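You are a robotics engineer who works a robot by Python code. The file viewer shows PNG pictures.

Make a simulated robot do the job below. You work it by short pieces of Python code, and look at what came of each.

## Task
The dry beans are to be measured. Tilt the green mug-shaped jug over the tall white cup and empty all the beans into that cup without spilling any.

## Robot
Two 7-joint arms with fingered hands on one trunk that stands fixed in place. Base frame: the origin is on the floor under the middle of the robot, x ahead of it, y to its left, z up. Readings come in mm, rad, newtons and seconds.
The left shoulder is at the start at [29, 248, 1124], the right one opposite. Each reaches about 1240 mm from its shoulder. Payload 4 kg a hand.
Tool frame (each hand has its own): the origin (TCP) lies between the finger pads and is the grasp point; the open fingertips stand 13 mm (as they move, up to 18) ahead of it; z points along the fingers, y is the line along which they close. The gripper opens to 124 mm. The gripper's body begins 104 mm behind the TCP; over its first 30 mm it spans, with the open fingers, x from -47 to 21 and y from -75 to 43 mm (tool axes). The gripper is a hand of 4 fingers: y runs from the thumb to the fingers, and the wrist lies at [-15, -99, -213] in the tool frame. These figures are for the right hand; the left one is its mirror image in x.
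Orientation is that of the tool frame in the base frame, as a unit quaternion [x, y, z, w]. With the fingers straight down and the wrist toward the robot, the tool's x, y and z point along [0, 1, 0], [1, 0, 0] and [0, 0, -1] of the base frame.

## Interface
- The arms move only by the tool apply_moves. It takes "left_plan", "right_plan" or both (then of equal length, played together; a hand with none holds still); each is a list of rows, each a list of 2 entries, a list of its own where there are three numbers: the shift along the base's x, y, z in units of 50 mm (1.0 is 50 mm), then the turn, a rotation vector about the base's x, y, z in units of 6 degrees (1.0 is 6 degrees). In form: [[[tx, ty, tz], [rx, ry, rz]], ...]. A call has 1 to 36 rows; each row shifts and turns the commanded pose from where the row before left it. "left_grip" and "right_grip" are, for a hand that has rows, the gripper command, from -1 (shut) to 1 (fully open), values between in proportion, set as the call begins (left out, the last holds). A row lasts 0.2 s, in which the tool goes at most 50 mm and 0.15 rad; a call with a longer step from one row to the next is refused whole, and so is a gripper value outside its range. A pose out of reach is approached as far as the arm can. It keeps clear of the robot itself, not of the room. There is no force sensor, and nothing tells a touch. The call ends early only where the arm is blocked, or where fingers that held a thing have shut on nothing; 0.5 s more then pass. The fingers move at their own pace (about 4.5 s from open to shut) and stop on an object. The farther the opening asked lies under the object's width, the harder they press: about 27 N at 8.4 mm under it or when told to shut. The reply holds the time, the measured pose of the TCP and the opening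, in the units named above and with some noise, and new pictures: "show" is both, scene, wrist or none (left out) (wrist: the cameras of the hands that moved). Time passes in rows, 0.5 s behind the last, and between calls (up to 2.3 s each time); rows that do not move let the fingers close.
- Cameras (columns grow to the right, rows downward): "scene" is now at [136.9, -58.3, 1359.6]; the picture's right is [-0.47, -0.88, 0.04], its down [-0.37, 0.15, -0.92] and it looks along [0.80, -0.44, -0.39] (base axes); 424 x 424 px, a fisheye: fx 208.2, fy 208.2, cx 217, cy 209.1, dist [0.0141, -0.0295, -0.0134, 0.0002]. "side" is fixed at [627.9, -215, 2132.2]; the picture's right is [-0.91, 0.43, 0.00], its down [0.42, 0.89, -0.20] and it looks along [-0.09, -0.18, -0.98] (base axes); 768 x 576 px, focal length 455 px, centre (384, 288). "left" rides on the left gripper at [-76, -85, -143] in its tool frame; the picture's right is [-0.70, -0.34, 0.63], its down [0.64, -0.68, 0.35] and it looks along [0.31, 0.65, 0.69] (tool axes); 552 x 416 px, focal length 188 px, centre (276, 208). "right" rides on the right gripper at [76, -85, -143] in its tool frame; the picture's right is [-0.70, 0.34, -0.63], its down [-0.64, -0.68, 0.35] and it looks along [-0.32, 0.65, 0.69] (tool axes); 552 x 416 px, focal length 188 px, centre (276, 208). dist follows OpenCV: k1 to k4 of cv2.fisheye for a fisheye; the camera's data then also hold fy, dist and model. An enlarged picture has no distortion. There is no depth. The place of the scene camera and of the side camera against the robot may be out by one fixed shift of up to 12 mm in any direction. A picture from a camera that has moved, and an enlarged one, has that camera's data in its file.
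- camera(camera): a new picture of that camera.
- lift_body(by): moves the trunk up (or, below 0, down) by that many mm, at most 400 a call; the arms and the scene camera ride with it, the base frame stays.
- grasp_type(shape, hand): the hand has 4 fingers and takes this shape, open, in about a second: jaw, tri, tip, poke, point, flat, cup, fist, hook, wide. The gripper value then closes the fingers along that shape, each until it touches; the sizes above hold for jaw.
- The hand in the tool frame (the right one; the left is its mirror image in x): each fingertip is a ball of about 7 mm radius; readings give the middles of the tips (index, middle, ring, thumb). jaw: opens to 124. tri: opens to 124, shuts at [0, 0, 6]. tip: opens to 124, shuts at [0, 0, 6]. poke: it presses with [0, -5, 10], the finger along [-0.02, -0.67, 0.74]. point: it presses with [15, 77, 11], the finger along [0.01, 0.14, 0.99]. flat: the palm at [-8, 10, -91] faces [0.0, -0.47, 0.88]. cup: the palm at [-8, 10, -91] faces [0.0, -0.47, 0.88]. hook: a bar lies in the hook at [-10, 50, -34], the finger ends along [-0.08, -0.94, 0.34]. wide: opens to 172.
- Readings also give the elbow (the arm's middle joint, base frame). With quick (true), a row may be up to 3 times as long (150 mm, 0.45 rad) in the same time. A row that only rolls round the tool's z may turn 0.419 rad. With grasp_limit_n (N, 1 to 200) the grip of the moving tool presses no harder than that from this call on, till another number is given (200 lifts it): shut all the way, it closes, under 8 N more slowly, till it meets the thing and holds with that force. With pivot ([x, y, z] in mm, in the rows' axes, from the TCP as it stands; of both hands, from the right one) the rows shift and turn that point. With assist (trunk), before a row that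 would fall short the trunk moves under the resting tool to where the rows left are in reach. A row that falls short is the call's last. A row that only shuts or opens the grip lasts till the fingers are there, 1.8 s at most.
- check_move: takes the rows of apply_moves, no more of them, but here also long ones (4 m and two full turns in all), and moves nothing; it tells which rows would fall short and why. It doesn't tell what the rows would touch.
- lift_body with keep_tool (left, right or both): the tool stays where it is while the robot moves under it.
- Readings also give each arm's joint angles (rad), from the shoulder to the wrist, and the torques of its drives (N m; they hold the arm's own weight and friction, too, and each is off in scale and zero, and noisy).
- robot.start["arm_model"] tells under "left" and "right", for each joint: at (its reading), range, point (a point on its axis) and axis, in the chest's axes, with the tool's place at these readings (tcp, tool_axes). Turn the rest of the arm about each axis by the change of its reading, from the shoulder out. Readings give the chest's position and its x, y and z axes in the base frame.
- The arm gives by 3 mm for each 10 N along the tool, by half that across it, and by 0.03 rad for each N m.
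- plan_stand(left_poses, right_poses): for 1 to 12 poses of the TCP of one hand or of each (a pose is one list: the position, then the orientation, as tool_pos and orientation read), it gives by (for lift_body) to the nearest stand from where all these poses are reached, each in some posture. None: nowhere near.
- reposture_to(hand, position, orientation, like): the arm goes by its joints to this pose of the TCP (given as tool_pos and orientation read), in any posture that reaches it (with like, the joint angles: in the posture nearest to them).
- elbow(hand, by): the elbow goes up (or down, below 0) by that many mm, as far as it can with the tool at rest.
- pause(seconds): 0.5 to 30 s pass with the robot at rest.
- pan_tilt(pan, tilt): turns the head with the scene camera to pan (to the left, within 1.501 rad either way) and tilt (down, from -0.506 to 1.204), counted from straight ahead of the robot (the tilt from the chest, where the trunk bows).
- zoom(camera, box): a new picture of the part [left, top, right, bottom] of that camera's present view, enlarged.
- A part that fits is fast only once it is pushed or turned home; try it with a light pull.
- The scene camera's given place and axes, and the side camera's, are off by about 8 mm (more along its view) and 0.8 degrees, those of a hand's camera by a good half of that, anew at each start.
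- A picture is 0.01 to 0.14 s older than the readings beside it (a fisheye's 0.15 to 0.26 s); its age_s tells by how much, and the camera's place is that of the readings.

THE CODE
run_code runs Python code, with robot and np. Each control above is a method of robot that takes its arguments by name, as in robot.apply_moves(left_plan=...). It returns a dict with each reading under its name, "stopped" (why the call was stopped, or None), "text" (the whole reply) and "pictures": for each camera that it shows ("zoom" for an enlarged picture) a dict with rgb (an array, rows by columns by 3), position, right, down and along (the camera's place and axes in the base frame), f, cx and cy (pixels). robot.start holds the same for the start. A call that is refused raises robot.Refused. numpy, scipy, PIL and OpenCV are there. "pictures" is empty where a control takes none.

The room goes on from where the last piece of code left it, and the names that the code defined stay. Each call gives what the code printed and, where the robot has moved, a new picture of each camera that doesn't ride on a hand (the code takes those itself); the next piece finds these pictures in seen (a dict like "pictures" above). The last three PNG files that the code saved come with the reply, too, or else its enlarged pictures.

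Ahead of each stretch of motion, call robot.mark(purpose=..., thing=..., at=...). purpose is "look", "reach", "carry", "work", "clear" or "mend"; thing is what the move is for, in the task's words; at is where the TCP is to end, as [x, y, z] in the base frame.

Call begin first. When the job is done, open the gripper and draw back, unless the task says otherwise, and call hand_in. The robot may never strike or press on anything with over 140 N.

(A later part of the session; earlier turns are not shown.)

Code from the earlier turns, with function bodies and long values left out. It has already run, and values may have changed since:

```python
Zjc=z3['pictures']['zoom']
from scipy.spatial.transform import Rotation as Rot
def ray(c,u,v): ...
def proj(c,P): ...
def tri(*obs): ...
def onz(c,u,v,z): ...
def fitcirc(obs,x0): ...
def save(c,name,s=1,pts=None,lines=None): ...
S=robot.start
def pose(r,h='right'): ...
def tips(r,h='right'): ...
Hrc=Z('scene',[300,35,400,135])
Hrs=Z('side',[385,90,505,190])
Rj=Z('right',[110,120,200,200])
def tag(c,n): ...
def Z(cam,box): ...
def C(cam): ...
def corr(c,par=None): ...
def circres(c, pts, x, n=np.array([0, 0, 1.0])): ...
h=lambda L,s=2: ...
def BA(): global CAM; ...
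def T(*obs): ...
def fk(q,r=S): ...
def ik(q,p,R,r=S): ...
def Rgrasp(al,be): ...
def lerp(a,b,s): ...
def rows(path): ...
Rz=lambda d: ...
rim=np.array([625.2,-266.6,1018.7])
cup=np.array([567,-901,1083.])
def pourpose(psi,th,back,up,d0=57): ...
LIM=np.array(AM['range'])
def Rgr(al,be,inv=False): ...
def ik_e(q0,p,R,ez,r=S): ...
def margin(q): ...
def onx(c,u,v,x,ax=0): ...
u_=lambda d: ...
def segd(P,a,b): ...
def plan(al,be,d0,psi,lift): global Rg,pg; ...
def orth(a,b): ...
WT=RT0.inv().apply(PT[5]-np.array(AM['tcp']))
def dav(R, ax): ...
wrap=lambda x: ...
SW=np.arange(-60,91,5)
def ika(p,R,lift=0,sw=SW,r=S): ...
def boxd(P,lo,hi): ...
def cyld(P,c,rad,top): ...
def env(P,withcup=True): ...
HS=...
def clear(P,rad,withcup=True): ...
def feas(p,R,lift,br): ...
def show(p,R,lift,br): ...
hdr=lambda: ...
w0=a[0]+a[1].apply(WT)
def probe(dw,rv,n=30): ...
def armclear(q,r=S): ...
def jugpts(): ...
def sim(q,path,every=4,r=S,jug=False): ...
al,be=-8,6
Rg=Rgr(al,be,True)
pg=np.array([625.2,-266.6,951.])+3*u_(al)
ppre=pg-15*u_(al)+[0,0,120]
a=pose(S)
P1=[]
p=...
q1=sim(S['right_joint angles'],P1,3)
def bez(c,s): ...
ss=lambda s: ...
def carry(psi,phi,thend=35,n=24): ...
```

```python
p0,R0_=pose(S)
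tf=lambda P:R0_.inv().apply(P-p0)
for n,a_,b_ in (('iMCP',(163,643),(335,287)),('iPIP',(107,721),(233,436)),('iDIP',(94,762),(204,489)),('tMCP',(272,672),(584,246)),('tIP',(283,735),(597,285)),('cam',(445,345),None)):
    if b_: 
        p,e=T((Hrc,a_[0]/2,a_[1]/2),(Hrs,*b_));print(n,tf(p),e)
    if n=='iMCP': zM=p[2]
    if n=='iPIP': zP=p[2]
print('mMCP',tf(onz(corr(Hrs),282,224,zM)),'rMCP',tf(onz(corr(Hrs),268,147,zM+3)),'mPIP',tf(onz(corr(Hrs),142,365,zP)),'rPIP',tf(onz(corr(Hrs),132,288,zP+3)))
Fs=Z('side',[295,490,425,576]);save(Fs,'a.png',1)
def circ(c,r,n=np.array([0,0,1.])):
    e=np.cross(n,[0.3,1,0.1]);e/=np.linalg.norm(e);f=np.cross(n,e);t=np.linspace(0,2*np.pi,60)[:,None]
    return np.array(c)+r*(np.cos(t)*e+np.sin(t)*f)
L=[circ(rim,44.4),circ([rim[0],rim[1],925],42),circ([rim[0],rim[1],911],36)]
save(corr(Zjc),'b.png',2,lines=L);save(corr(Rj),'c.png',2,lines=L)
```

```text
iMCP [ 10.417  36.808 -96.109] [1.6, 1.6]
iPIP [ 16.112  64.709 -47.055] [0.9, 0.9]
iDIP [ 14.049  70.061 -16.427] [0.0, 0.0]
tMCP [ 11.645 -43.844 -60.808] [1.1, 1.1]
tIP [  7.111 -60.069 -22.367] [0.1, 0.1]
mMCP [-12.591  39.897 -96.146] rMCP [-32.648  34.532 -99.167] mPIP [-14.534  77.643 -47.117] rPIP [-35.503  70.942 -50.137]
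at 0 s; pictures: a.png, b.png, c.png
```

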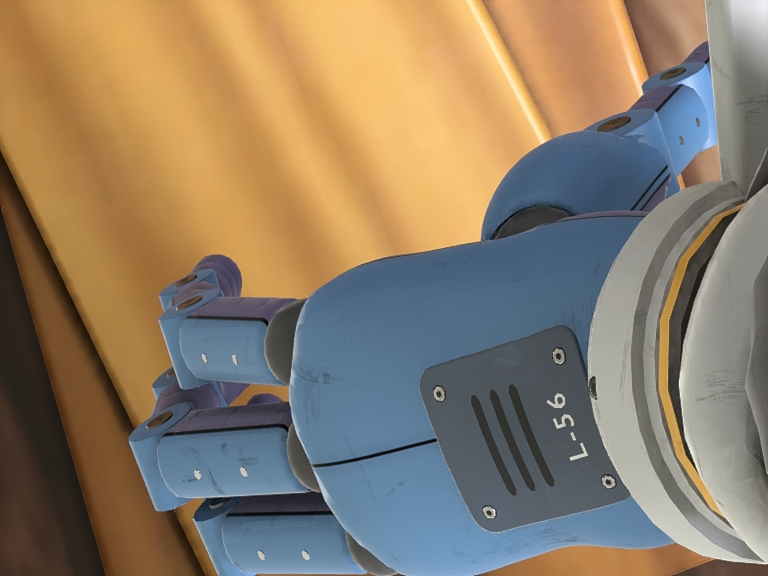

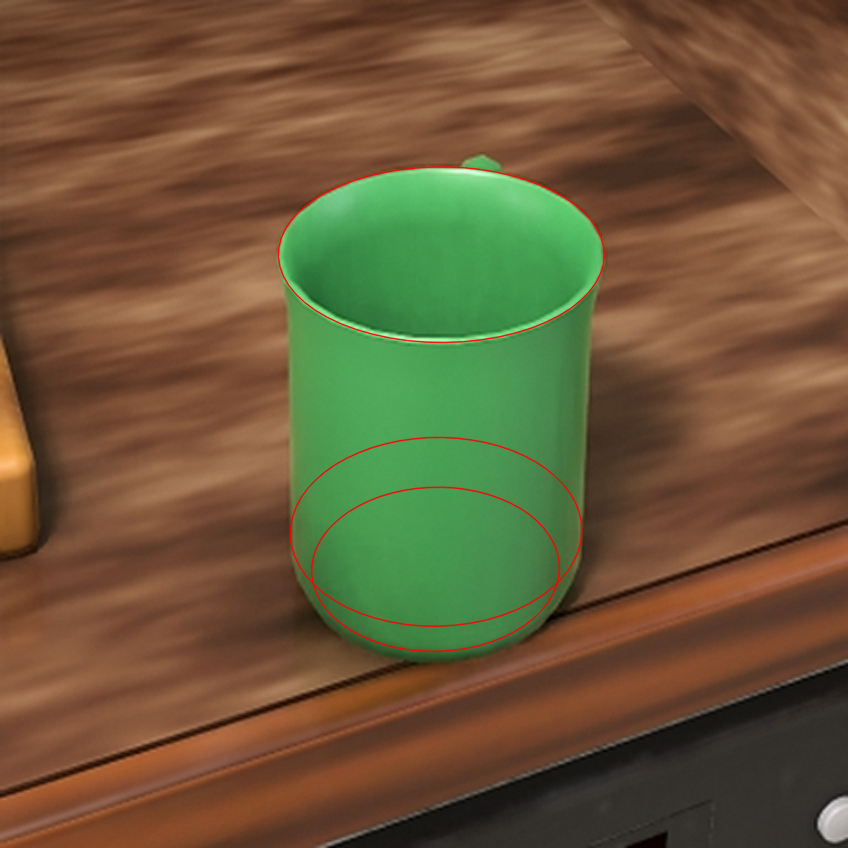

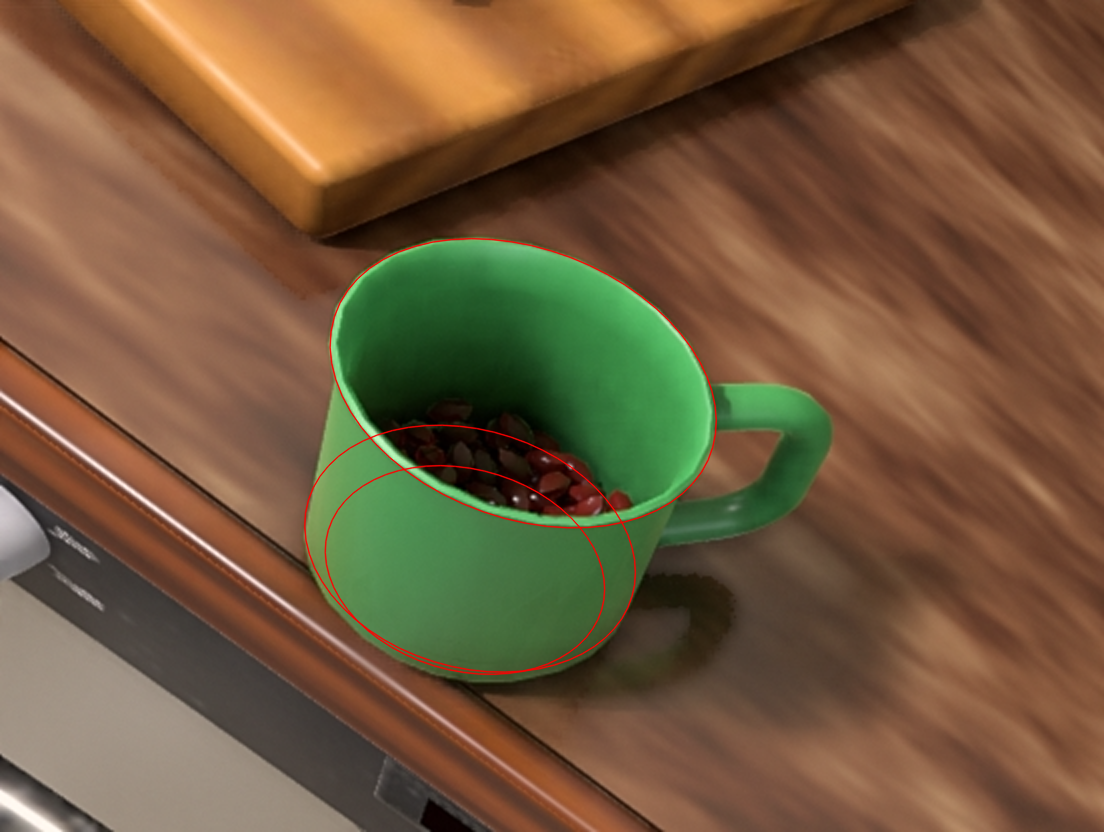

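```python
HS=np.array([[8,50,5,8],[-25,50,0,8],[9,53,-14,10],[-27,53,-19,10],[9,56,-42,11],[-12,60,-42,11],[-31,56,-45,11],[10,37,-96,12],[-33,35,-98,13],[0,-50,3,9],[2,-48,-22,11],[4,-38,-60,16],[8,-20,-95,16],[5,0,-115,18],[-28,0,-115,19],[-15,-55,-155,36],[-15,-75,-180,38],[-15,-99,-213,50],[-15,-117,-237,42],[76,-85,-143,20],[85,-100,-165,18]],float)
def ik(q,p,R,r=S):
    q=np.array(q,float)
    for _ in range(30):
        pp,RR,pts,axs=fk(q,r)
        e=np.concatenate([(p-pp)/300,(R*RR.inv()).as_rotvec()])
        if np.linalg.norm(e)<1e-4:break
        J=np.concatenate([np.cross(axs,pp-pts).T/300,axs.T])
        for k in range(3):
            dq=J.T@np.linalg.solve(J@J.T+1e-3*np.eye(6),e)
            bad=((q>=LIM[:,1]-.0101)&(dq>0))|((q<=LIM[:,0]+.0101)&(dq<0))
            if not bad.any():break
            J[:,bad]=0
        q=np.clip(q+dq,LIM[:,0]+.01,LIM[:,1]-.01)
    else:
        if np.linalg.norm(e)>3e-3:print('   short',np.linalg.norm(e).round(3))
    return q
al,be=3,4;phi=103;psi=0
Rg=Rgr(al,be,True);pg=np.array([625.2,-266.6,941.])+3*u_(al);ppre=pg-5*u_(al)+[0,0,130]
TH=[35,60,80,90,100,110,130];UP=[95,60,28,20,14,11,9];BK=[35,31,27,24,22,22,22]
pp_=lambda t:pourpose(psi,t,np.interp(t,TH,BK),np.interp(t,TH,UP),al+phi)
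for sw in (35,45):
    qs,q4,qw,*_=ika(ppre,Rg,0,np.array([sw]));qpre=q=np.concatenate([qs[0][0],[q4],qw[0][0]])
    print('sw',sw,q)
    for s in np.linspace(0,1,7)[1:]:
        qq=np.array(S['right_joint angles'])*(1-s)+q*s;p,R,pts,_=fk(qq);print('   ',p.round(),pts[3].round(),armclear(qq))
    q=sim(q,[lerp((ppre,Rg),(pg,Rg),s) for s in (.3,.6,1)],9)
    Pc=carry(psi,phi);Pp=[pp_(t) for t in np.arange(40,131,10)]
    q=sim(q,Pc,4,jug=True)
    q=sim(q,Pp,2,jug=True)
    print(' back');q=sim(q,Pp[::-1]+Pc[::-1],5,jug=True)
```

```text
sw 35 [-0.284  2.132  0.091  2.45  -0.957 -0.608  1.203]
    [ 483. -563. 1378.] [ -28. -708. 1362.] (115, 'tap')
    [ 572. -590. 1353.] [   7. -704. 1375.] (112, 'tap')
    [ 642. -562. 1328.] [  45. -700. 1383.] (113, 'tap')
    [ 686. -482. 1276.] [  85. -695. 1385.] (118, 'tap')
    [ 683. -372. 1186.] [ 125. -691. 1381.] (127, 'tap')
    [ 623. -267. 1071.] [ 166. -686. 1370.] (139, 'tap')
2 [ 628. -266.  941.] [-0.69  2.13  0.19  2.38 -1.1  -0.8   1.13] m0.13 elb [ 252. -685. 1299.] wr [ 422. -376.  971.] (43, 'c2') (11, 'c1') 
4 [ 627. -308. 1052.] [-0.24  2.05  0.    2.42 -1.05 -0.56  1.22] m0.10 elb [ 140. -710. 1337.] wr [ 418. -412. 1081.] (92, 'tap') (62, 'c2') (110, 'c1')
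8 [ 615. -408. 1120.] [ 0.12  2.19 -0.29  2.45 -0.78 -0.63  1.19] m0.07 elb [  57. -676. 1420.] wr [ 385. -451. 1150.] (154, 'tap') (114, 'c2') (176, 'c2')
12 [ 585. -539. 1153.] [ 0.17  2.44 -0.43  2.46 -0.37 -0.86  1.14] m0.05 elb [  30. -596. 1512.] wr [ 360. -475. 1183.] (238, 'c2') (147, 'c2') (153, 'rack')
16 [ 538. -677. 1159.] [ 0.11  2.55 -0.48  2.38  0.09 -1.02  0.95] m0.01 elb [  52. -551. 1547.] wr [ 376. -510. 1194.] (226, 'cab') (108, 'rack') (77, 'cab')
20 [ 487. -802. 1151.] [ 0.04  2.56 -0.53  2.21  0.53 -1.05  0.52] m0.01 elb [  84. -551. 1544.] wr [ 417. -582. 1198.] (156, 'cab') (53, 'cup') (53, 'cab')
24 [ 451. -904. 1140.] [-0.03  2.54 -0.64  2.04  0.68 -0.96  0.32] m0.02 elb [ 109. -559. 1534.] wr [ 428. -675. 1193.] (79, 'cab') (14, 'cup') (44, 'cup')
2 [ 446. -904. 1143.] [-0.06  2.55 -0.61  2.    0.93 -0.97 -0.22] m0.01 elb [ 124. -553. 1535.] wr [ 448. -675. 1200.] (75, 'cab') (14, 'cup') (45, 'cup')
4 [ 456. -904. 1142.] [-0.13  2.56 -0.56  1.95  1.11 -1.05 -0.62] m0.01 elb [ 152. -552. 1529.] wr [ 477. -675. 1195.] (77, 'cab') (9, 'cup') (26, 'cup')
6 [ 476. -904. 1155.] [-0.2   2.56 -0.5   1.88  1.25 -1.17 -1.01] m0.01 elb [ 180. -550. 1521.] wr [ 514. -675. 1198.] (77, 'cab') (10, 'cup') (14, 'cup')
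8 [ 500. -904. 1171.] [-0.26  2.56 -0.44  1.8   1.32 -1.31 -1.37] m0.01 elb [ 207. -548. 1511.] wr [ 551. -675. 1198.] (78, 'cab') (16, 'cup') (10, 'cup')
9 [ 514. -904. 1176.] [-0.3   2.56 -0.41  1.77  1.33 -1.39 -1.54] m0.01 elb [ 222. -548. 1504.] wr [ 569. -675. 1195.] (79, 'cab') (19, 'cup') (9, 'cup')
 back
5 [ 456. -904. 1142.] [-0.01  2.39 -0.49  1.95  1.03 -1.23 -0.73] m0.18 elb [  97. -617. 1486.] wr [ 477. -675. 1195.] (69, 'cab') (9, 'cup') (26, 'cup')
10 [ 451. -904. 1140.] [ 0.28  2.21 -0.58  2.04  0.62 -1.23 -0.07] m0.35 elb [   3. -677. 1419.] wr [ 428. -675. 1193.] (77, 'cab') (14, 'cup') (44, 'cup')
15 [ 499. -773. 1154.] [ 0.37  2.15 -0.47  2.25  0.44 -1.27  0.13] m0.26 elb [ -13. -693. 1391.] wr [ 407. -561. 1198.] (115, 'tap') (78, 'rack') (52, 'cab')
20 [ 563. -609. 1159.] [ 0.57  2.   -0.52  2.43  0.12 -0.96  0.34] m0.08 elb [ -36. -728. 1316.] wr [ 362. -489. 1189.] (68, 'tap') (129, 'rack') (111, 'rack')
25 [ 609. -439. 1131.] [ 0.57  1.82 -0.49  2.45 -0.07 -0.48  0.31] m0.06 elb [   6. -756. 1238.] wr [ 376. -457. 1161.] (1, 'tap') (125, 'c2') (187, 'c2')
30 [ 627. -308. 1052.] [ 0.43  1.44 -0.4   2.42  0.35 -0.25 -0.43] m0.10 elb [  88. -762. 1059.] wr [ 418. -412. 1081.] (-9, 'tap') (62, 'c2') (110, 'c1')
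34 [ 628. -266.  941.] [ 0.3   1.23 -0.46  2.38  0.17 -0.25 -0.53] m0.13 elb [ 100. -733.  947.] wr [ 422. -376.  971.] (-28, 'c2') (11, 'c1') (0, 'c1')
sw 45 [-0.271  2.29   0.007  2.45  -1.028 -0.75   1.35 ]
    [ 478. -568. 1380.] [ -33. -702. 1372.] (128, 'tap')
    [ 562. -600. 1361.] [   1. -691. 1397.] (138, 'tap')
    [ 633. -574. 1342.] [  41. -679. 1417.] (152, 'tap')
    [ 682. -491. 1292.] [  86. -666. 1429.] (170, 'tap')
    [ 684. -376. 1196.] [ 134. -653. 1434.] (192, 'tap')
    [ 623. -267. 1071.] [ 185. -639. 1431.] (166, 'c2')
2 [ 628. -266.  941.] [-0.65  2.27  0.09  2.38 -1.11 -0.93  1.21] m0.13 elb [ 284. -645. 1346.] wr [ 422. -376.  971.] (49, 'c2') (11, 'c1') 
4 [ 627. -308. 1052.] [-0.25  2.23 -0.08  2.42 -1.12 -0.74  1.38] m0.10 elb [ 170. -659. 1411.] wr [ 418. -412. 1081.] (141, 'c2') (62, 'c2') (110, 'c1')
8 [ 615. -408. 1120.] [ 0.05  2.34 -0.3   2.45 -0.87 -0.74  1.36] m0.07 elb [  79. -630. 1475.] wr [ 385. -451. 1150.] (207, 'c2') (114, 'c2') (176, 'c2')
12 [ 585. -539. 1153.] [ 0.11  2.54 -0.44  2.46 -0.44 -0.91  1.29] m0.02 elb [  53. -554. 1545.] wr [ 360. -475. 1183.] (238, 'c2') (147, 'c2') (153, 'rack')
16 [ 538. -677. 1159.] [ 0.11  2.55 -0.48  2.38  0.09 -1.02  0.95] m0.01 elb [  52. -550. 1548.] wr [ 376. -510. 1194.] (226, 'cab') (108, 'rack') (77, 'cab')
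20 [ 487. -802. 1151.] [ 0.04  2.56 -0.53  2.21  0.53 -1.05  0.52] m0.01 elb [  84. -551. 1544.] wr [ 417. -582. 1198.] (156, 'cab') (53, 'cup') (53, 'cab')
24 [ 451. -904. 1140.] [-0.03  2.54 -0.64  2.04  0.68 -0.96  0.32] m0.02 elb [ 109. -559. 1534.] wr [ 428. -675. 1193.] (79, 'cab') (14, 'cup') (44, 'cup')
2 [ 446. -904. 1143.] [-0.06  2.55 -0.61  2.    0.93 -0.97 -0.22] m0.01 elb [ 124. -553. 1535.] wr [ 448. -675. 1200.] (75, 'cab') (14, 'cup') (45, 'cup')
4 [ 456. -904. 1142.] [-0.13  2.56 -0.56  1.95  1.11 -1.05 -0.62] m0.01 elb [ 152. -552. 1529.] wr [ 477. -675. 1195.] (77, 'cab') (9, 'cup') (26, 'cup')
6 [ 476. -904. 1155.] [-0.2   2.56 -0.5   1.88  1.25 -1.17 -1.01] m0.01 elb [ 180. -550. 1521.] wr [ 514. -675. 1198.] (77, 'cab') (10, 'cup') (14, 'cup')
8 [ 500. -904. 1171.] [-0.26  2.56 -0.44  1.8   1.32 -1.31 -1.37] m0.01 elb [ 207. -548. 1511.] wr [ 551. -675. 1198.] (78, 'cab') (16, 'cup') (10, 'cup')
9 [ 514. -904. 1176.] [-0.3   2.56 -0.41  1.77  1.33 -1.39 -1.54] m0.01 elb [ 222. -548. 1504.] wr [ 569. -675. 1195.] (79, 'cab') (19, 'cup') (9, 'cup')
 back
5 [ 456. -904. 1142.] [-0.01  2.39 -0.49  1.95  1.03 -1.23 -0.73] m0.18 elb [  97. -617. 1486.] wr [ 477. -675. 1195.] (69, 'cab') (9, 'cup') (26, 'cup')
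10 [ 451. -904. 1140.] [ 0.28  2.21 -0.58  2.04  0.62 -1.23 -0.07] m0.35 elb [   3. -677. 1419.] wr [ 428. -675. 1193.] (77, 'cab') (14, 'cup') (44, 'cup')
15 [ 499. -773. 1154.] [ 0.37  2.15 -0.47  2.25  0.44 -1.27  0.13] m0.26 elb [ -13. -693. 1391.] wr [ 407. -561. 1198.] (115, 'tap') (78, 'rack') (52, 'cab')
20 [ 563. -609. 1159.] [ 0.57  2.   -0.52  2.43  0.12 -0.96  0.34] m0.08 elb [ -36. -728. 1316.] wr [ 362. -489. 1189.] (68, 'tap') (129, 'rack') (111, 'rack')
25 [ 609. -439. 1131.] [ 0.57  1.82 -0.49  2.45 -0.07 -0.48  0.31] m0.06 elb [   6. -756. 1238.] wr [ 376. -457. 1161.] (1, 'tap') (125, 'c2') (187, 'c2')
30 [ 627. -308. 1052.] [ 0.43  1.44 -0.4   2.42  0.35 -0.25 -0.43] m0.10 elb [  88. -762. 1059.] wr [ 418. -412. 1081.] (-9, 'tap') (62, 'c2') (110, 'c1')
34 [ 628. -266.  941.] [ 0.3   1.23 -0.46  2.38  0.17 -0.25 -0.53] m0.13 elb [ 100. -733.  947.] wr [ 422. -376.  971.] (-28, 'c2') (11, 'c1') (0, 'c1')
at 0 s; pictures: none, as the robot has not moved
```

```python
al,be=1,4
Rg=Rgr(al,be,True);pg=np.array([625.2,-266.6,941.])+3*u_(al);ppre=pg-5*u_(al)+[0,0,130]
qs,q4,qw,*_=ika(ppre,Rg,0,np.array([42]));qpre=np.concatenate([qs[0][0],[q4],qw[0][0]]);print(qpre)
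def rep(r):
    print('stopped',r['stopped'],'t',r['time_s'])
    for k in ('right_tool_pos','right_orientation','right_gripper_width','right_fingertips','right_joint angles','right_joint torques','right_elbow','chest position'): print('  ',k,r.get(k))
robot.mark(purpose='reach',thing='green mug-shaped jug',at=pg.round().tolist())
r1=robot.reposture_to(hand='right',position=ppre.tolist(),orientation=Rg.as_quat().tolist(),like=qpre.tolist());rep(r1);print(r1['text'])
R1=C('right');save(corr(R1),'a.png',2,lines=L)
```

```text
[-0.283  2.247  0.046  2.463 -0.933 -0.727  1.249]
stopped None t 6.1
   right_tool_pos [623.2, -266.6, 1070.6]
   right_orientation [-0.005, 0.731, 0.006, 0.683]
   right_gripper_width 123.6
   right_fingertips [[7.3, 69.0, 5.1], [-9.3, 69.4, 4.7], [-25.6, 69.4, -0.1], [-0.2, -69.0, 0.3]]
   right_joint angles [-0.278, 2.173, 0.087, 2.477, -0.876, -0.67, 1.157]
   right_joint torques [21.18, 24.2, 13.39, -1.5, -0.37, -1.27, 0.1]
   right_elbow [171.1, -674.4, 1388.9]
   chest position [-5.1, -1.9, 1125.7]
time_s: 6.1
left_tool_pos: [727.0, -41.1, 1406.4]
left_orientation: [0.707, 0.707, 0.0, -0.001]
left_gripper_width: 123.5
left_shape: jaw
left_fingertips: [[-8.6, 69.1, 5.0], [9.2, 69.2, 4.6], [26.0, 69.8, 0.2], [0.8, -68.4, 1.2]]
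left_joint angles: [2.215, 0.298, -1.337, 1.365, -1.703, 1.752, -2.098]
left_joint torques: [43.01, 1.99, 15.21, -3.38, -0.74, -1.27, -0.14]
left_elbow: [453.8, 368.0, 1394.9]
right_tool_pos: [623.2, -266.6, 1070.6]
right_orientation: [-0.005, 0.731, 0.006, 0.683]
right_gripper_width: 123.6
right_shape: jaw
right_fingertips: [[7.3, 69.0, 5.1], [-9.3, 69.4, 4.7], [-25.6, 69.4, -0.1], [-0.2, -69.0, 0.3]]
right_joint angles: [-0.278, 2.173, 0.087, 2.477, -0.876, -0.67, 1.157]
right_joint torques: [21.18, 24.2, 13.39, -1.5, -0.37, -1.27, 0.1]
right_elbow: [171.1, -674.4, 1388.9]
trunk travel left (down, up): [-284.0, 194.0]
chest position: [-5.1, -1.9, 1125.7]
chest axes: [[0.9954, 0.0003, -0.0958], [0.0, 1.0, 0.0025], [0.0958, -0.0025, 0.9954]]
head pan, tilt: [-0.489, 0.321]
at 6 s; pictures: scene, side, a.png
```

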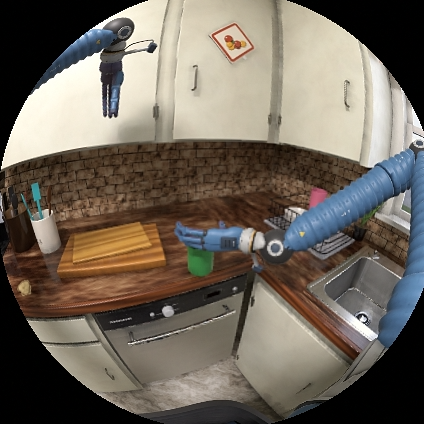

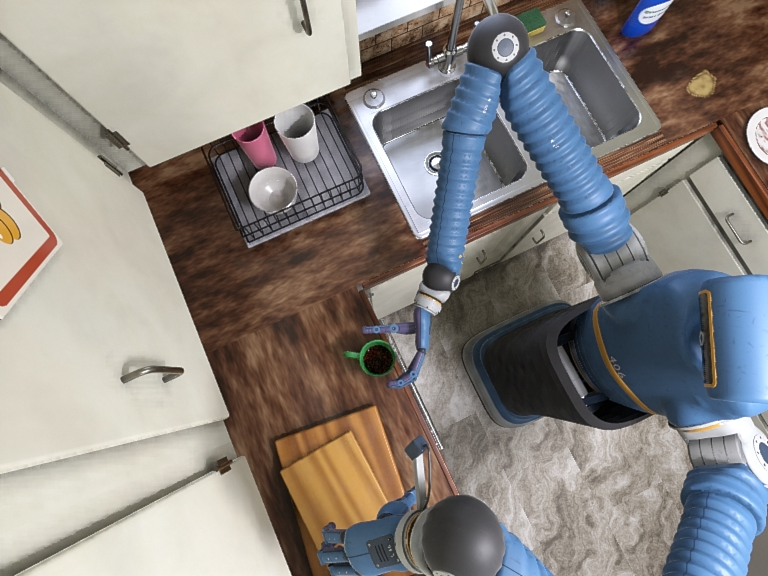

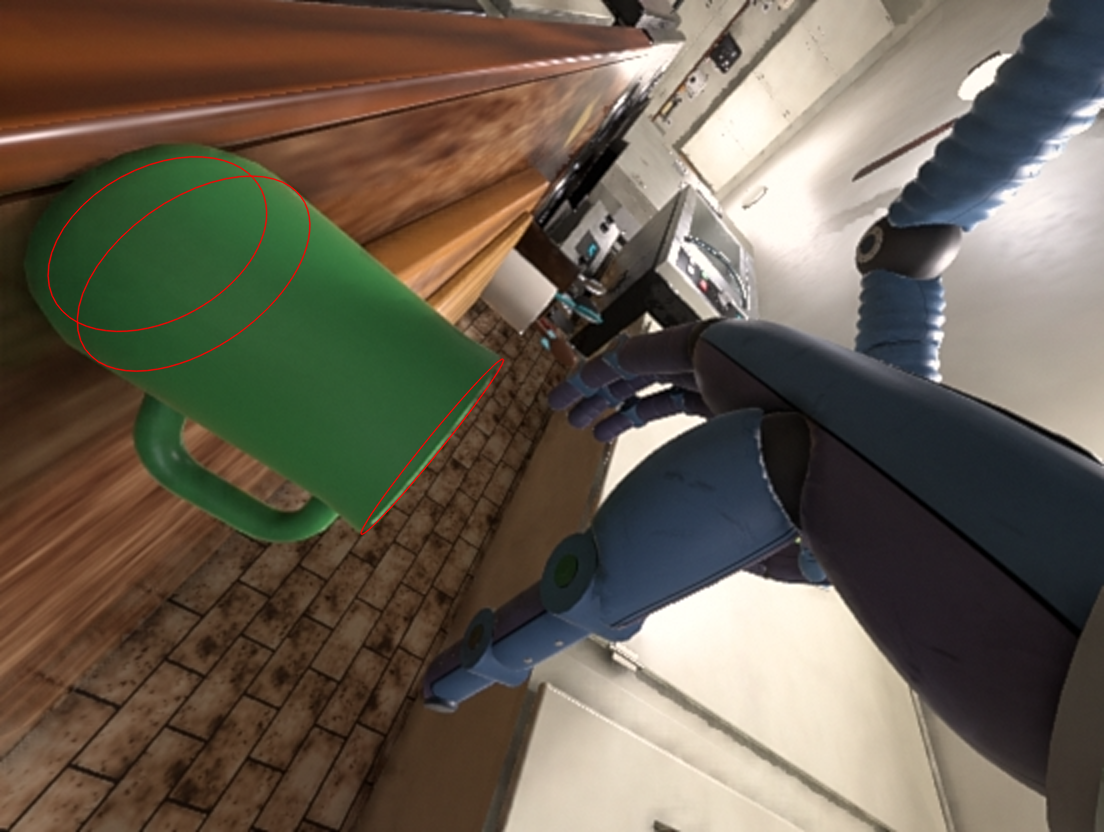

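```python
G1=Z('side',[335,300,455,400]);save(corr(G1),'a.png',1,tips(r1),[circ(rim,44.4)])
G2=Z('right',[160,160,330,370]);save(corr(G2),'b.png',2,tips(r1),[circ(rim,44.4)])
G3=Z('scene',[165,210,245,290]);save(corr(G3),'c.png',2,tips(r1),[circ(rim,44.4)])
```

```text
at 6 s; pictures: a.png, b.png, c.png
```

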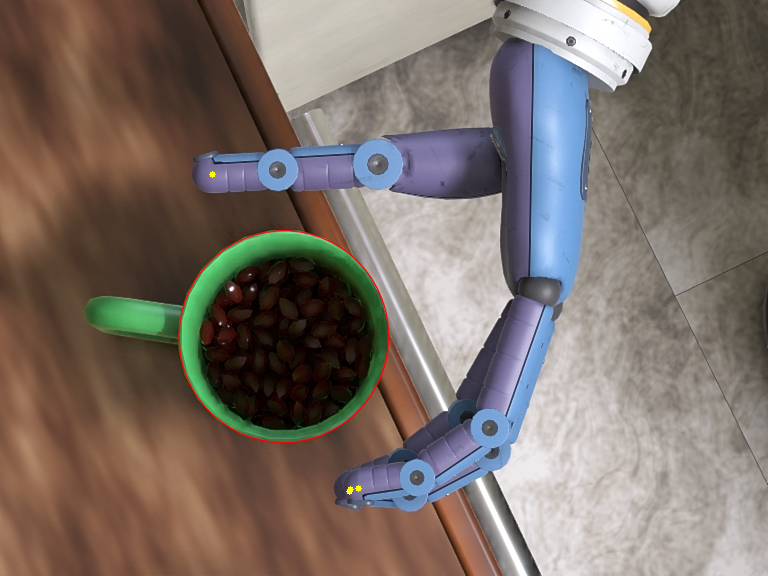

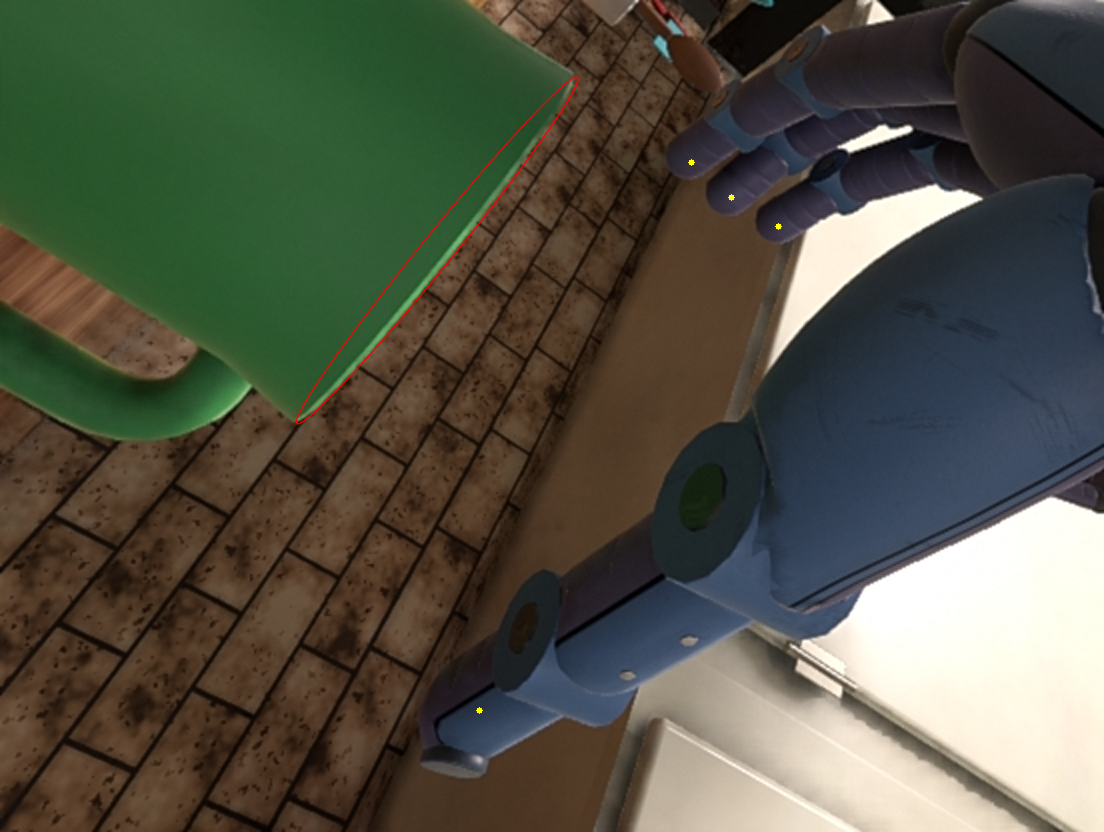

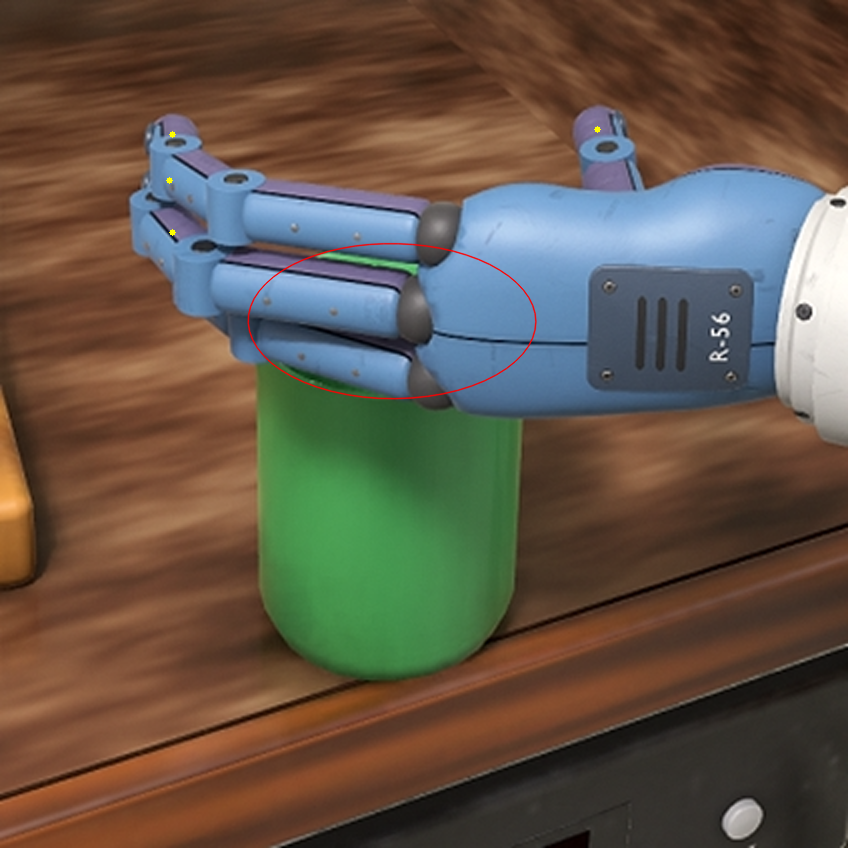

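```python
cmd=(ppre,Rg)
def go(path,grip=None,**kw):
    global cmd,last
    a={'right_plan':rows([cmd]+list(path))}
    if grip is not None:a['right_grip']=grip
    last=robot.apply_moves(**a,**kw);cmd=path[-1];rep(last)
    p,R=pose(last);print('   err',(p-cmd[0]).round(1),np.degrees((R*cmd[1].inv()).as_rotvec()).round(2))
    return last
D=[lerp((ppre,Rg),(pg,Rg),ss(s)) for s in np.linspace(0,1,8)[1:]]
c=robot.check_move(right_plan=rows([cmd]+D));print(c['text'])
assert 'every row' in c['text']
r2=go(D)
if r2['stopped'] is None and np.linalg.norm(pose(r2)[0]-pg)<4:
    r3=go([cmd]*2,grip=-1)
G1=Z('side',[335,300,455,400]);save(corr(G1),'a.png',1,tips(last),[circ(rim,44.4)])
G2=C('right');save(corr(G2),'b.png',2,tips(last),[circ(rim,44.4)])
G3=Z('scene',[165,220,245,300]);save(corr(G3),'c.png',2,tips(last),[circ(rim,44.4)])
```

```text
every row is in reach
right fingertips at the last pose, as now bent (base frame): [[632.0, -198.0, 933.0], [633.0, -198.0, 950.0], [629.0, -197.0, 967.0], [630.0, -336.0, 941.0]]
stopped None t 8.0
   right_tool_pos [628.9, -265.6, 940.3]
   right_orientation [-0.005, 0.729, 0.007, 0.684]
   right_gripper_width 123.6
   right_fingertips [[7.3, 69.0, 5.1], [-9.3, 69.4, 4.7], [-25.6, 69.4, -0.1], [-0.2, -69.0, 0.3]]
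   right_joint angles [-0.681, 2.162, 0.176, 2.407, -1.035, -0.86, 1.082]
   right_joint torques [26.23, 18.81, 13.78, 1.77, -0.48, -1.14, 0.16]
   right_elbow [262.1, -678.6, 1307.7]
   chest position [-4.8, -1.8, 1126.1]
   err [ 0.7  0.9 -0.7] [ 0.2  -0.35 -0.03]
stopped None t 10.5
   right_tool_pos [629.0, -266.0, 940.1]
   right_orientation [-0.005, 0.731, 0.005, 0.683]
   right_gripper_width 85.6
   right_fingertips [[7.9, 48.6, 4.7], [-9.0, 47.8, 5.5], [-25.9, 48.8, -0.5], [0.0, -49.7, 6.7]]
   right_joint angles [-0.679, 2.162, 0.176, 2.407, -1.031, -0.859, 1.08]
   right_joint torques [24.99, 19.29, 13.36, 2.41, -0.56, -1.1, 0.2]
   right_elbow [261.0, -674.2, 1310.2]
   chest position [-4.8, -2.0, 1126.0]
   err [ 0.8  0.5 -0.9] [ 0.03 -0.11 -0.19]
at 11 s; pictures: scene, side, a.png, b.png, c.png
```

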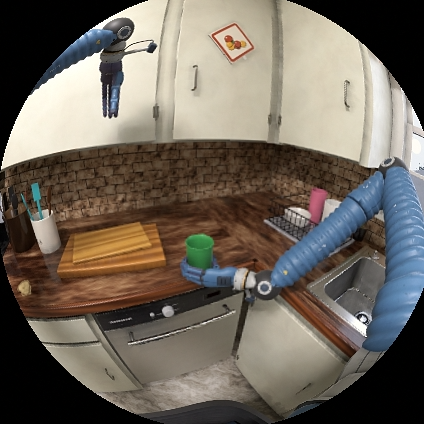

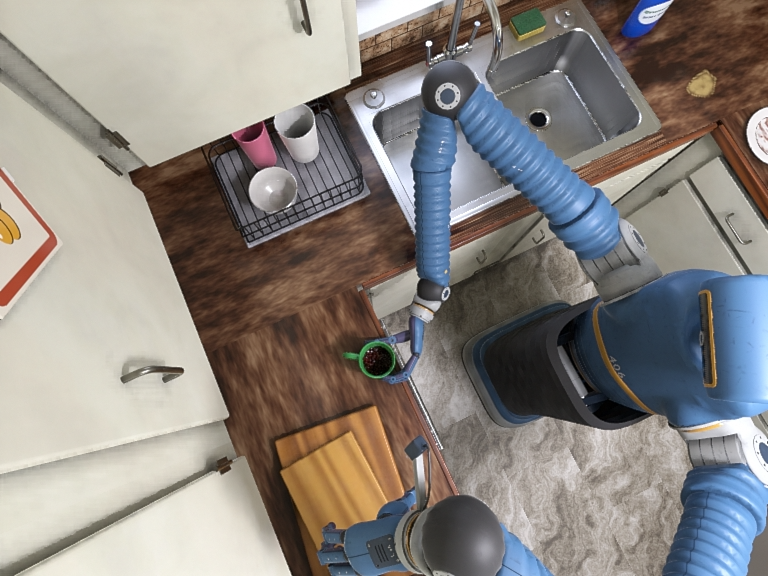

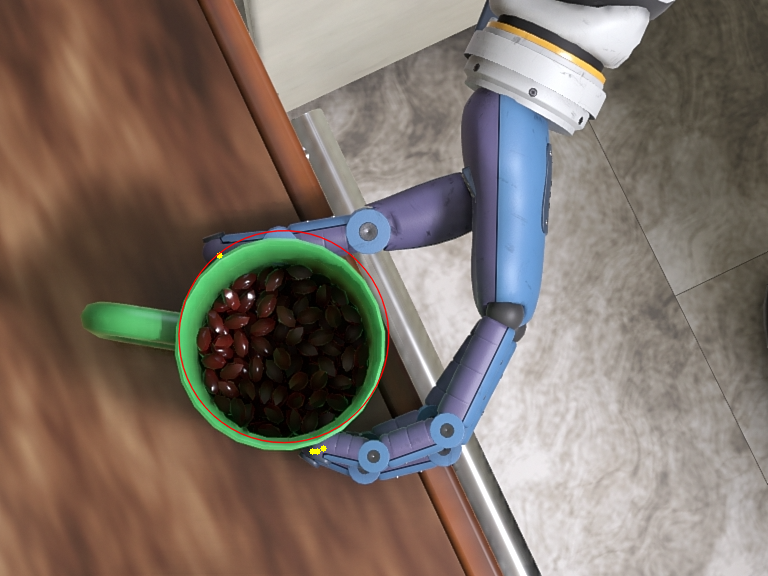

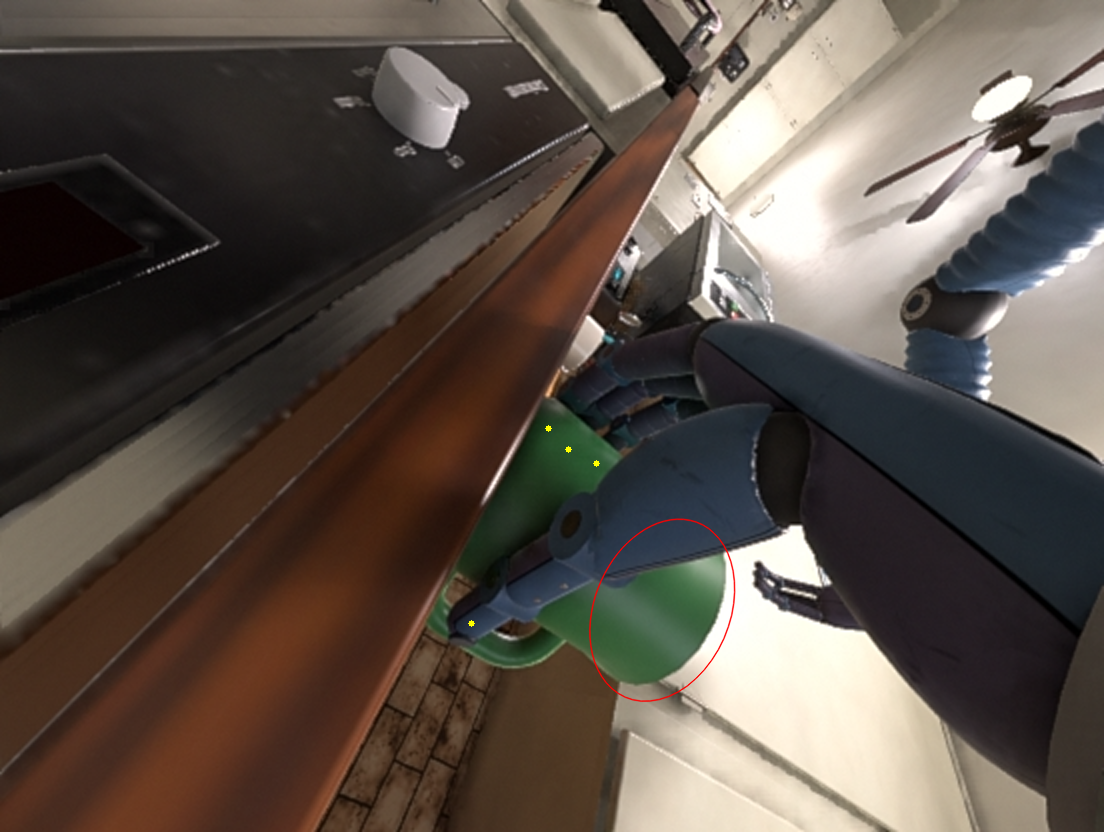

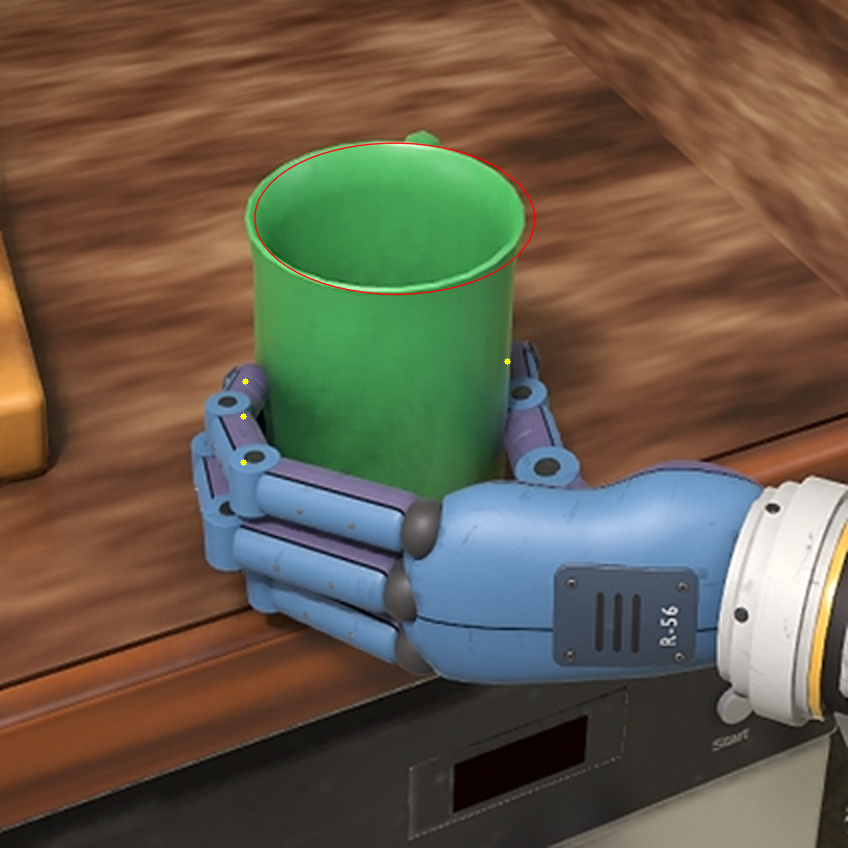

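```python
q=sim(r1['right_joint angles'],D,9,r1);print('real',r2['right_joint angles'],r2['right_elbow'])
rim=np.array([627.3,-264.5,1018.7])
Sd=C('side');print('spout',onx(Sd,491,72,63),onx(Sd,498,45,63),onx(Sd,494,15,63))
Pc=carry(psi,phi,35,26)
q=sim(r3['right_joint angles'],Pc,2,r3,jug=True)
rw=np.array(rows(Pc));print(np.linalg.norm(rw[:,0],axis=1)*50,np.linalg.norm(rw[:,1],axis=1)*6)
print(robot.check_move(right_plan=rows(Pc+[pp_(t) for t in np.arange(45,136,10)]))['text'])
```

```text
6 [ 628. -267.  941.] [-0.69  2.15  0.18  2.4  -1.05 -0.85  1.09] m0.12 elb [ 262. -677. 1306.] wr [ 418. -369.  971.] (48, 'c2') (11, 'c1') 
real [-0.681, 2.162, 0.176, 2.407, -1.035, -0.86, 1.082] [262.1, -678.6, 1307.7]
spout [  63.    -794.838 1114.53 ] [  63.    -802.151 1201.651] [  63.    -845.986 1248.104]
2 [ 628. -276.  998.] [-0.49  2.13  0.11  2.43 -1.01 -0.74  1.13] m0.09 elb [ 215. -685. 1337.] wr [ 418. -379. 1027.] (92, 'c2') (64, 'c2') (56, 'c1')
4 [ 627. -302. 1045.] [-0.28  2.09  0.01  2.43 -1.   -0.63  1.19] m0.08 elb [ 158. -698. 1352.] wr [ 416. -401. 1074.] (118, 'tap') (63, 'c2') (103, 'c1')
6 [ 624. -341. 1083.] [-0.07  2.11 -0.12  2.44 -0.92 -0.6   1.2 ] m0.07 elb [ 111. -695. 1377.] wr [ 405. -421. 1112.] (117, 'tap') (82, 'c2') (141, 'c1')
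8 [ 618. -390. 1112.] [ 0.07  2.19 -0.25  2.46 -0.79 -0.64  1.18] m0.06 elb [  74. -675. 1418.] wr [ 389. -439. 1142.] (155, 'tap') (106, 'c2') (171, 'c1')
10 [ 607. -446. 1134.] [ 0.15  2.3  -0.34  2.47 -0.63 -0.73  1.16] m0.05 elb [  48. -643. 1462.] wr [ 374. -452. 1163.] (199, 'tap') (127, 'c2') (189, 'c2')
12 [ 593. -507. 1148.] [ 0.17  2.4  -0.4   2.47 -0.44 -0.83  1.14] m0.04 elb [  36. -607. 1500.] wr [ 363. -463. 1178.] (235, 'c2') (142, 'c2') (173, 'rack')
14 [ 575. -570. 1157.] [ 0.16  2.49 -0.44  2.46 -0.25 -0.93  1.12] m0.06 elb [  38. -574. 1530.] wr [ 361. -476. 1186.] (239, 'c2') (146, 'rack') (135, 'rack')
16 [ 553. -634. 1160.] [ 0.12  2.56 -0.47  2.42 -0.05 -1.01  1.07] m0.01 elb [  51. -548. 1550.] wr [ 368. -492. 1192.] (239, 'c2') (123, 'rack') (100, 'rack')
18 [ 529. -696. 1159.] [ 0.11  2.56 -0.49  2.36  0.18 -1.04  0.88] m0.01 elb [  57. -548. 1549.] wr [ 383. -515. 1196.] (220, 'cab') (100, 'rack') (69, 'cab')
20 [ 505. -755. 1156.] [ 0.08  2.56 -0.51  2.29  0.38 -1.06  0.68] m0.01 elb [  70. -549. 1547.] wr [ 402. -547. 1199.] (189, 'cab') (82, 'rack') (53, 'cab')
22 [ 482. -809. 1151.] [ 0.04  2.56 -0.54  2.2   0.55 -1.05  0.5 ] m0.01 elb [  87. -549. 1545.] wr [ 419. -587. 1199.] (152, 'cab') (49, 'cup') (53, 'cup')
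24 [ 463. -858. 1145.] [-0.01  2.56 -0.59  2.11  0.66 -1.02  0.37] m0.01 elb [ 103. -551. 1542.] wr [ 429. -631. 1197.] (114, 'cab') (27, 'cup') (41, 'cup')
26 [ 449. -901. 1141.] [-0.02  2.54 -0.64  2.04  0.67 -0.97  0.32] m0.02 elb [ 108. -558. 1536.] wr [ 426. -673. 1194.] (81, 'cab') (17, 'cup') (44, 'cup')
[29.626 27.964 27.066 26.81  27.045 27.62  28.403 29.286 30.187 31.046 31.82  32.475 32.99  33.345 33.526 33.52  33.318 32.909 32.283 31.433 30.353 29.039
 27.491 25.722 23.757 21.652] [0.    0.    0.09  0.982 1.985 2.891 3.7   4.411 5.024 5.541 5.959 6.281 6.505 6.631 6.67  6.793 6.982 7.115 7.116 6.936 6.545 5.922 5.055 3.935 2.555 0.911]
every row is in reach
right fingertips at the last pose, as now bent (base frame): [[485.0, -916.0, 1153.0], [497.0, -918.0, 1141.0], [508.0, -914.0, 1128.0], [559.0, -897.0, 1216.0]]
at 11 s; pictures: scene, side
```

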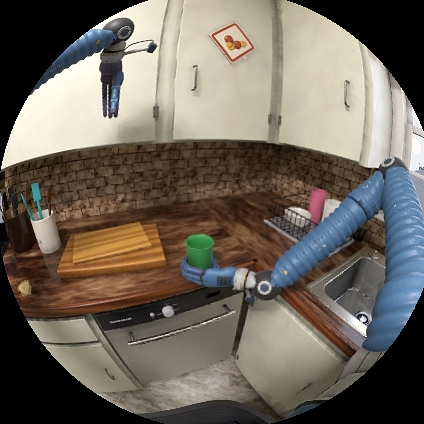

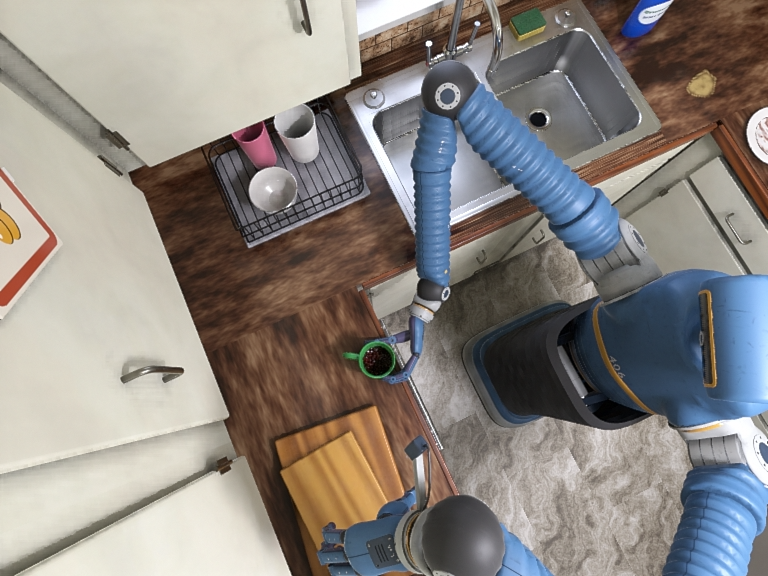

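```python
def carry(psi,phi,thend=35,n=28):
    d0=al+phi;e=pourpose(psi,thend,39,100,d0)[0];P=[]
    w=np.ones(n);w[:3]=[.35,.65,.9];w[-2:]=[.8,.5];sv=np.concatenate([[0],np.cumsum(w)/w.sum()])
    for s in sv:
        yaw=(psi-d0)*ss((s-.1)/.9);th=thend*ss((s-.55)/.45)
        R=Rot.from_rotvec(u_(d0+yaw+90)*np.radians(th))*Rz(yaw)*Rg
        P.append((bez([pg,pg+[0,0,200],[650,-550,1200],e+[25,130,6],e],s),R))
    return P
Pc=carry(psi,phi)
q=sim(r3['right_joint angles'],Pc,4,r3,jug=True)
c=robot.check_move(right_plan=rows(Pc));assert 'every row' in c['text']
robot.mark(purpose='carry',thing='green mug-shaped jug',at=Pc[-1][0].round().tolist())
r4=go(Pc[1:])
rimT=Rg.inv().apply(rim-pose(r3)[0]);axT=Rg.inv().apply([0,0,1.])
def jl(r):
    p,R=pose(r);return [circ(p+R.apply(rimT),44.4,R.apply(axT)),circ(cup,52)]
K1=Z('side',[255,65,395,170]);save(corr(K1),'a.png',1,tips(last),jl(last))
K2=C('right');save(corr(K2),'b.png',2,tips(last),jl(last))
K3=Z('scene',[300,150,390,240]);save(corr(K3),'c.png',2,tips(last),jl(last))
```

```text
4 [ 629. -286. 1019.] [-0.4   2.11  0.07  2.43 -1.01 -0.69  1.16] m0.08 elb [ 190. -691. 1345.] wr [ 419. -388. 1049.] (109, 'c2') (60, 'c2') (78, 'c1')
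8 [ 624. -361. 1096.] [-0.01  2.14 -0.18  2.44 -0.87 -0.61  1.19] m0.07 elb [  95. -689. 1393.] wr [ 400. -429. 1126.] (130, 'tap') (92, 'c2') (155, 'c1')
12 [ 604. -471. 1141.] [ 0.16  2.34 -0.36  2.47 -0.55 -0.77  1.15] m0.05 elb [  43. -629. 1479.] wr [ 371. -457. 1170.] (215, 'tap') (134, 'c2') (196, 'c2')
16 [ 567. -595. 1159.] [ 0.15  2.52 -0.46  2.45 -0.18 -0.97  1.12] m0.04 elb [  42. -562. 1540.] wr [ 363. -481. 1189.] (239, 'c2') (135, 'rack') (119, 'rack')
20 [ 518. -718. 1160.] [ 0.11  2.55 -0.5   2.34  0.26 -1.05  0.8 ] m0.01 elb [  57. -549. 1549.] wr [ 387. -526. 1199.] (209, 'cab') (94, 'rack') (61, 'cab')
24 [ 470. -827. 1152.] [ 0.04  2.56 -0.56  2.17  0.6  -1.04  0.43] m0.01 elb [  86. -550. 1545.] wr [ 419. -603. 1201.] (138, 'cab') (43, 'cup') (51, 'cup')
28 [ 445. -901. 1146.] [-0.    2.54 -0.65  2.05  0.68 -0.96  0.3 ] m0.02 elb [ 100. -558. 1537.] wr [ 422. -673. 1199.] (79, 'cab') (23, 'cup') (49, 'cup')
stopped None t 16.6
   right_tool_pos [445.8, -901.7, 1145.6]
   right_orientation [-0.386, -0.562, 0.681, -0.269]
   right_gripper_width 89.5
   right_fingertips [[8.6, 50.9, 4.7], [-9.7, 51.1, 5.9], [-25.7, 52.9, -0.2], [0.1, -47.5, 6.6]]
   right_joint angles [0.257, 2.292, -0.59, 2.059, 0.649, -1.183, -0.009]
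   right_joint torques [12.62, 36.73, 15.39, -8.66, -1.45, -0.83, 0.11]
   right_elbow [3.8, -649.9, 1452.9]
   chest position [-5.9, -3.6, 1125.8]
   err [ 0.5 -0.3 -0.5] [-0.01 -0.12  0.05]
at 17 s; pictures: scene, side, a.png, b.png, c.png
```

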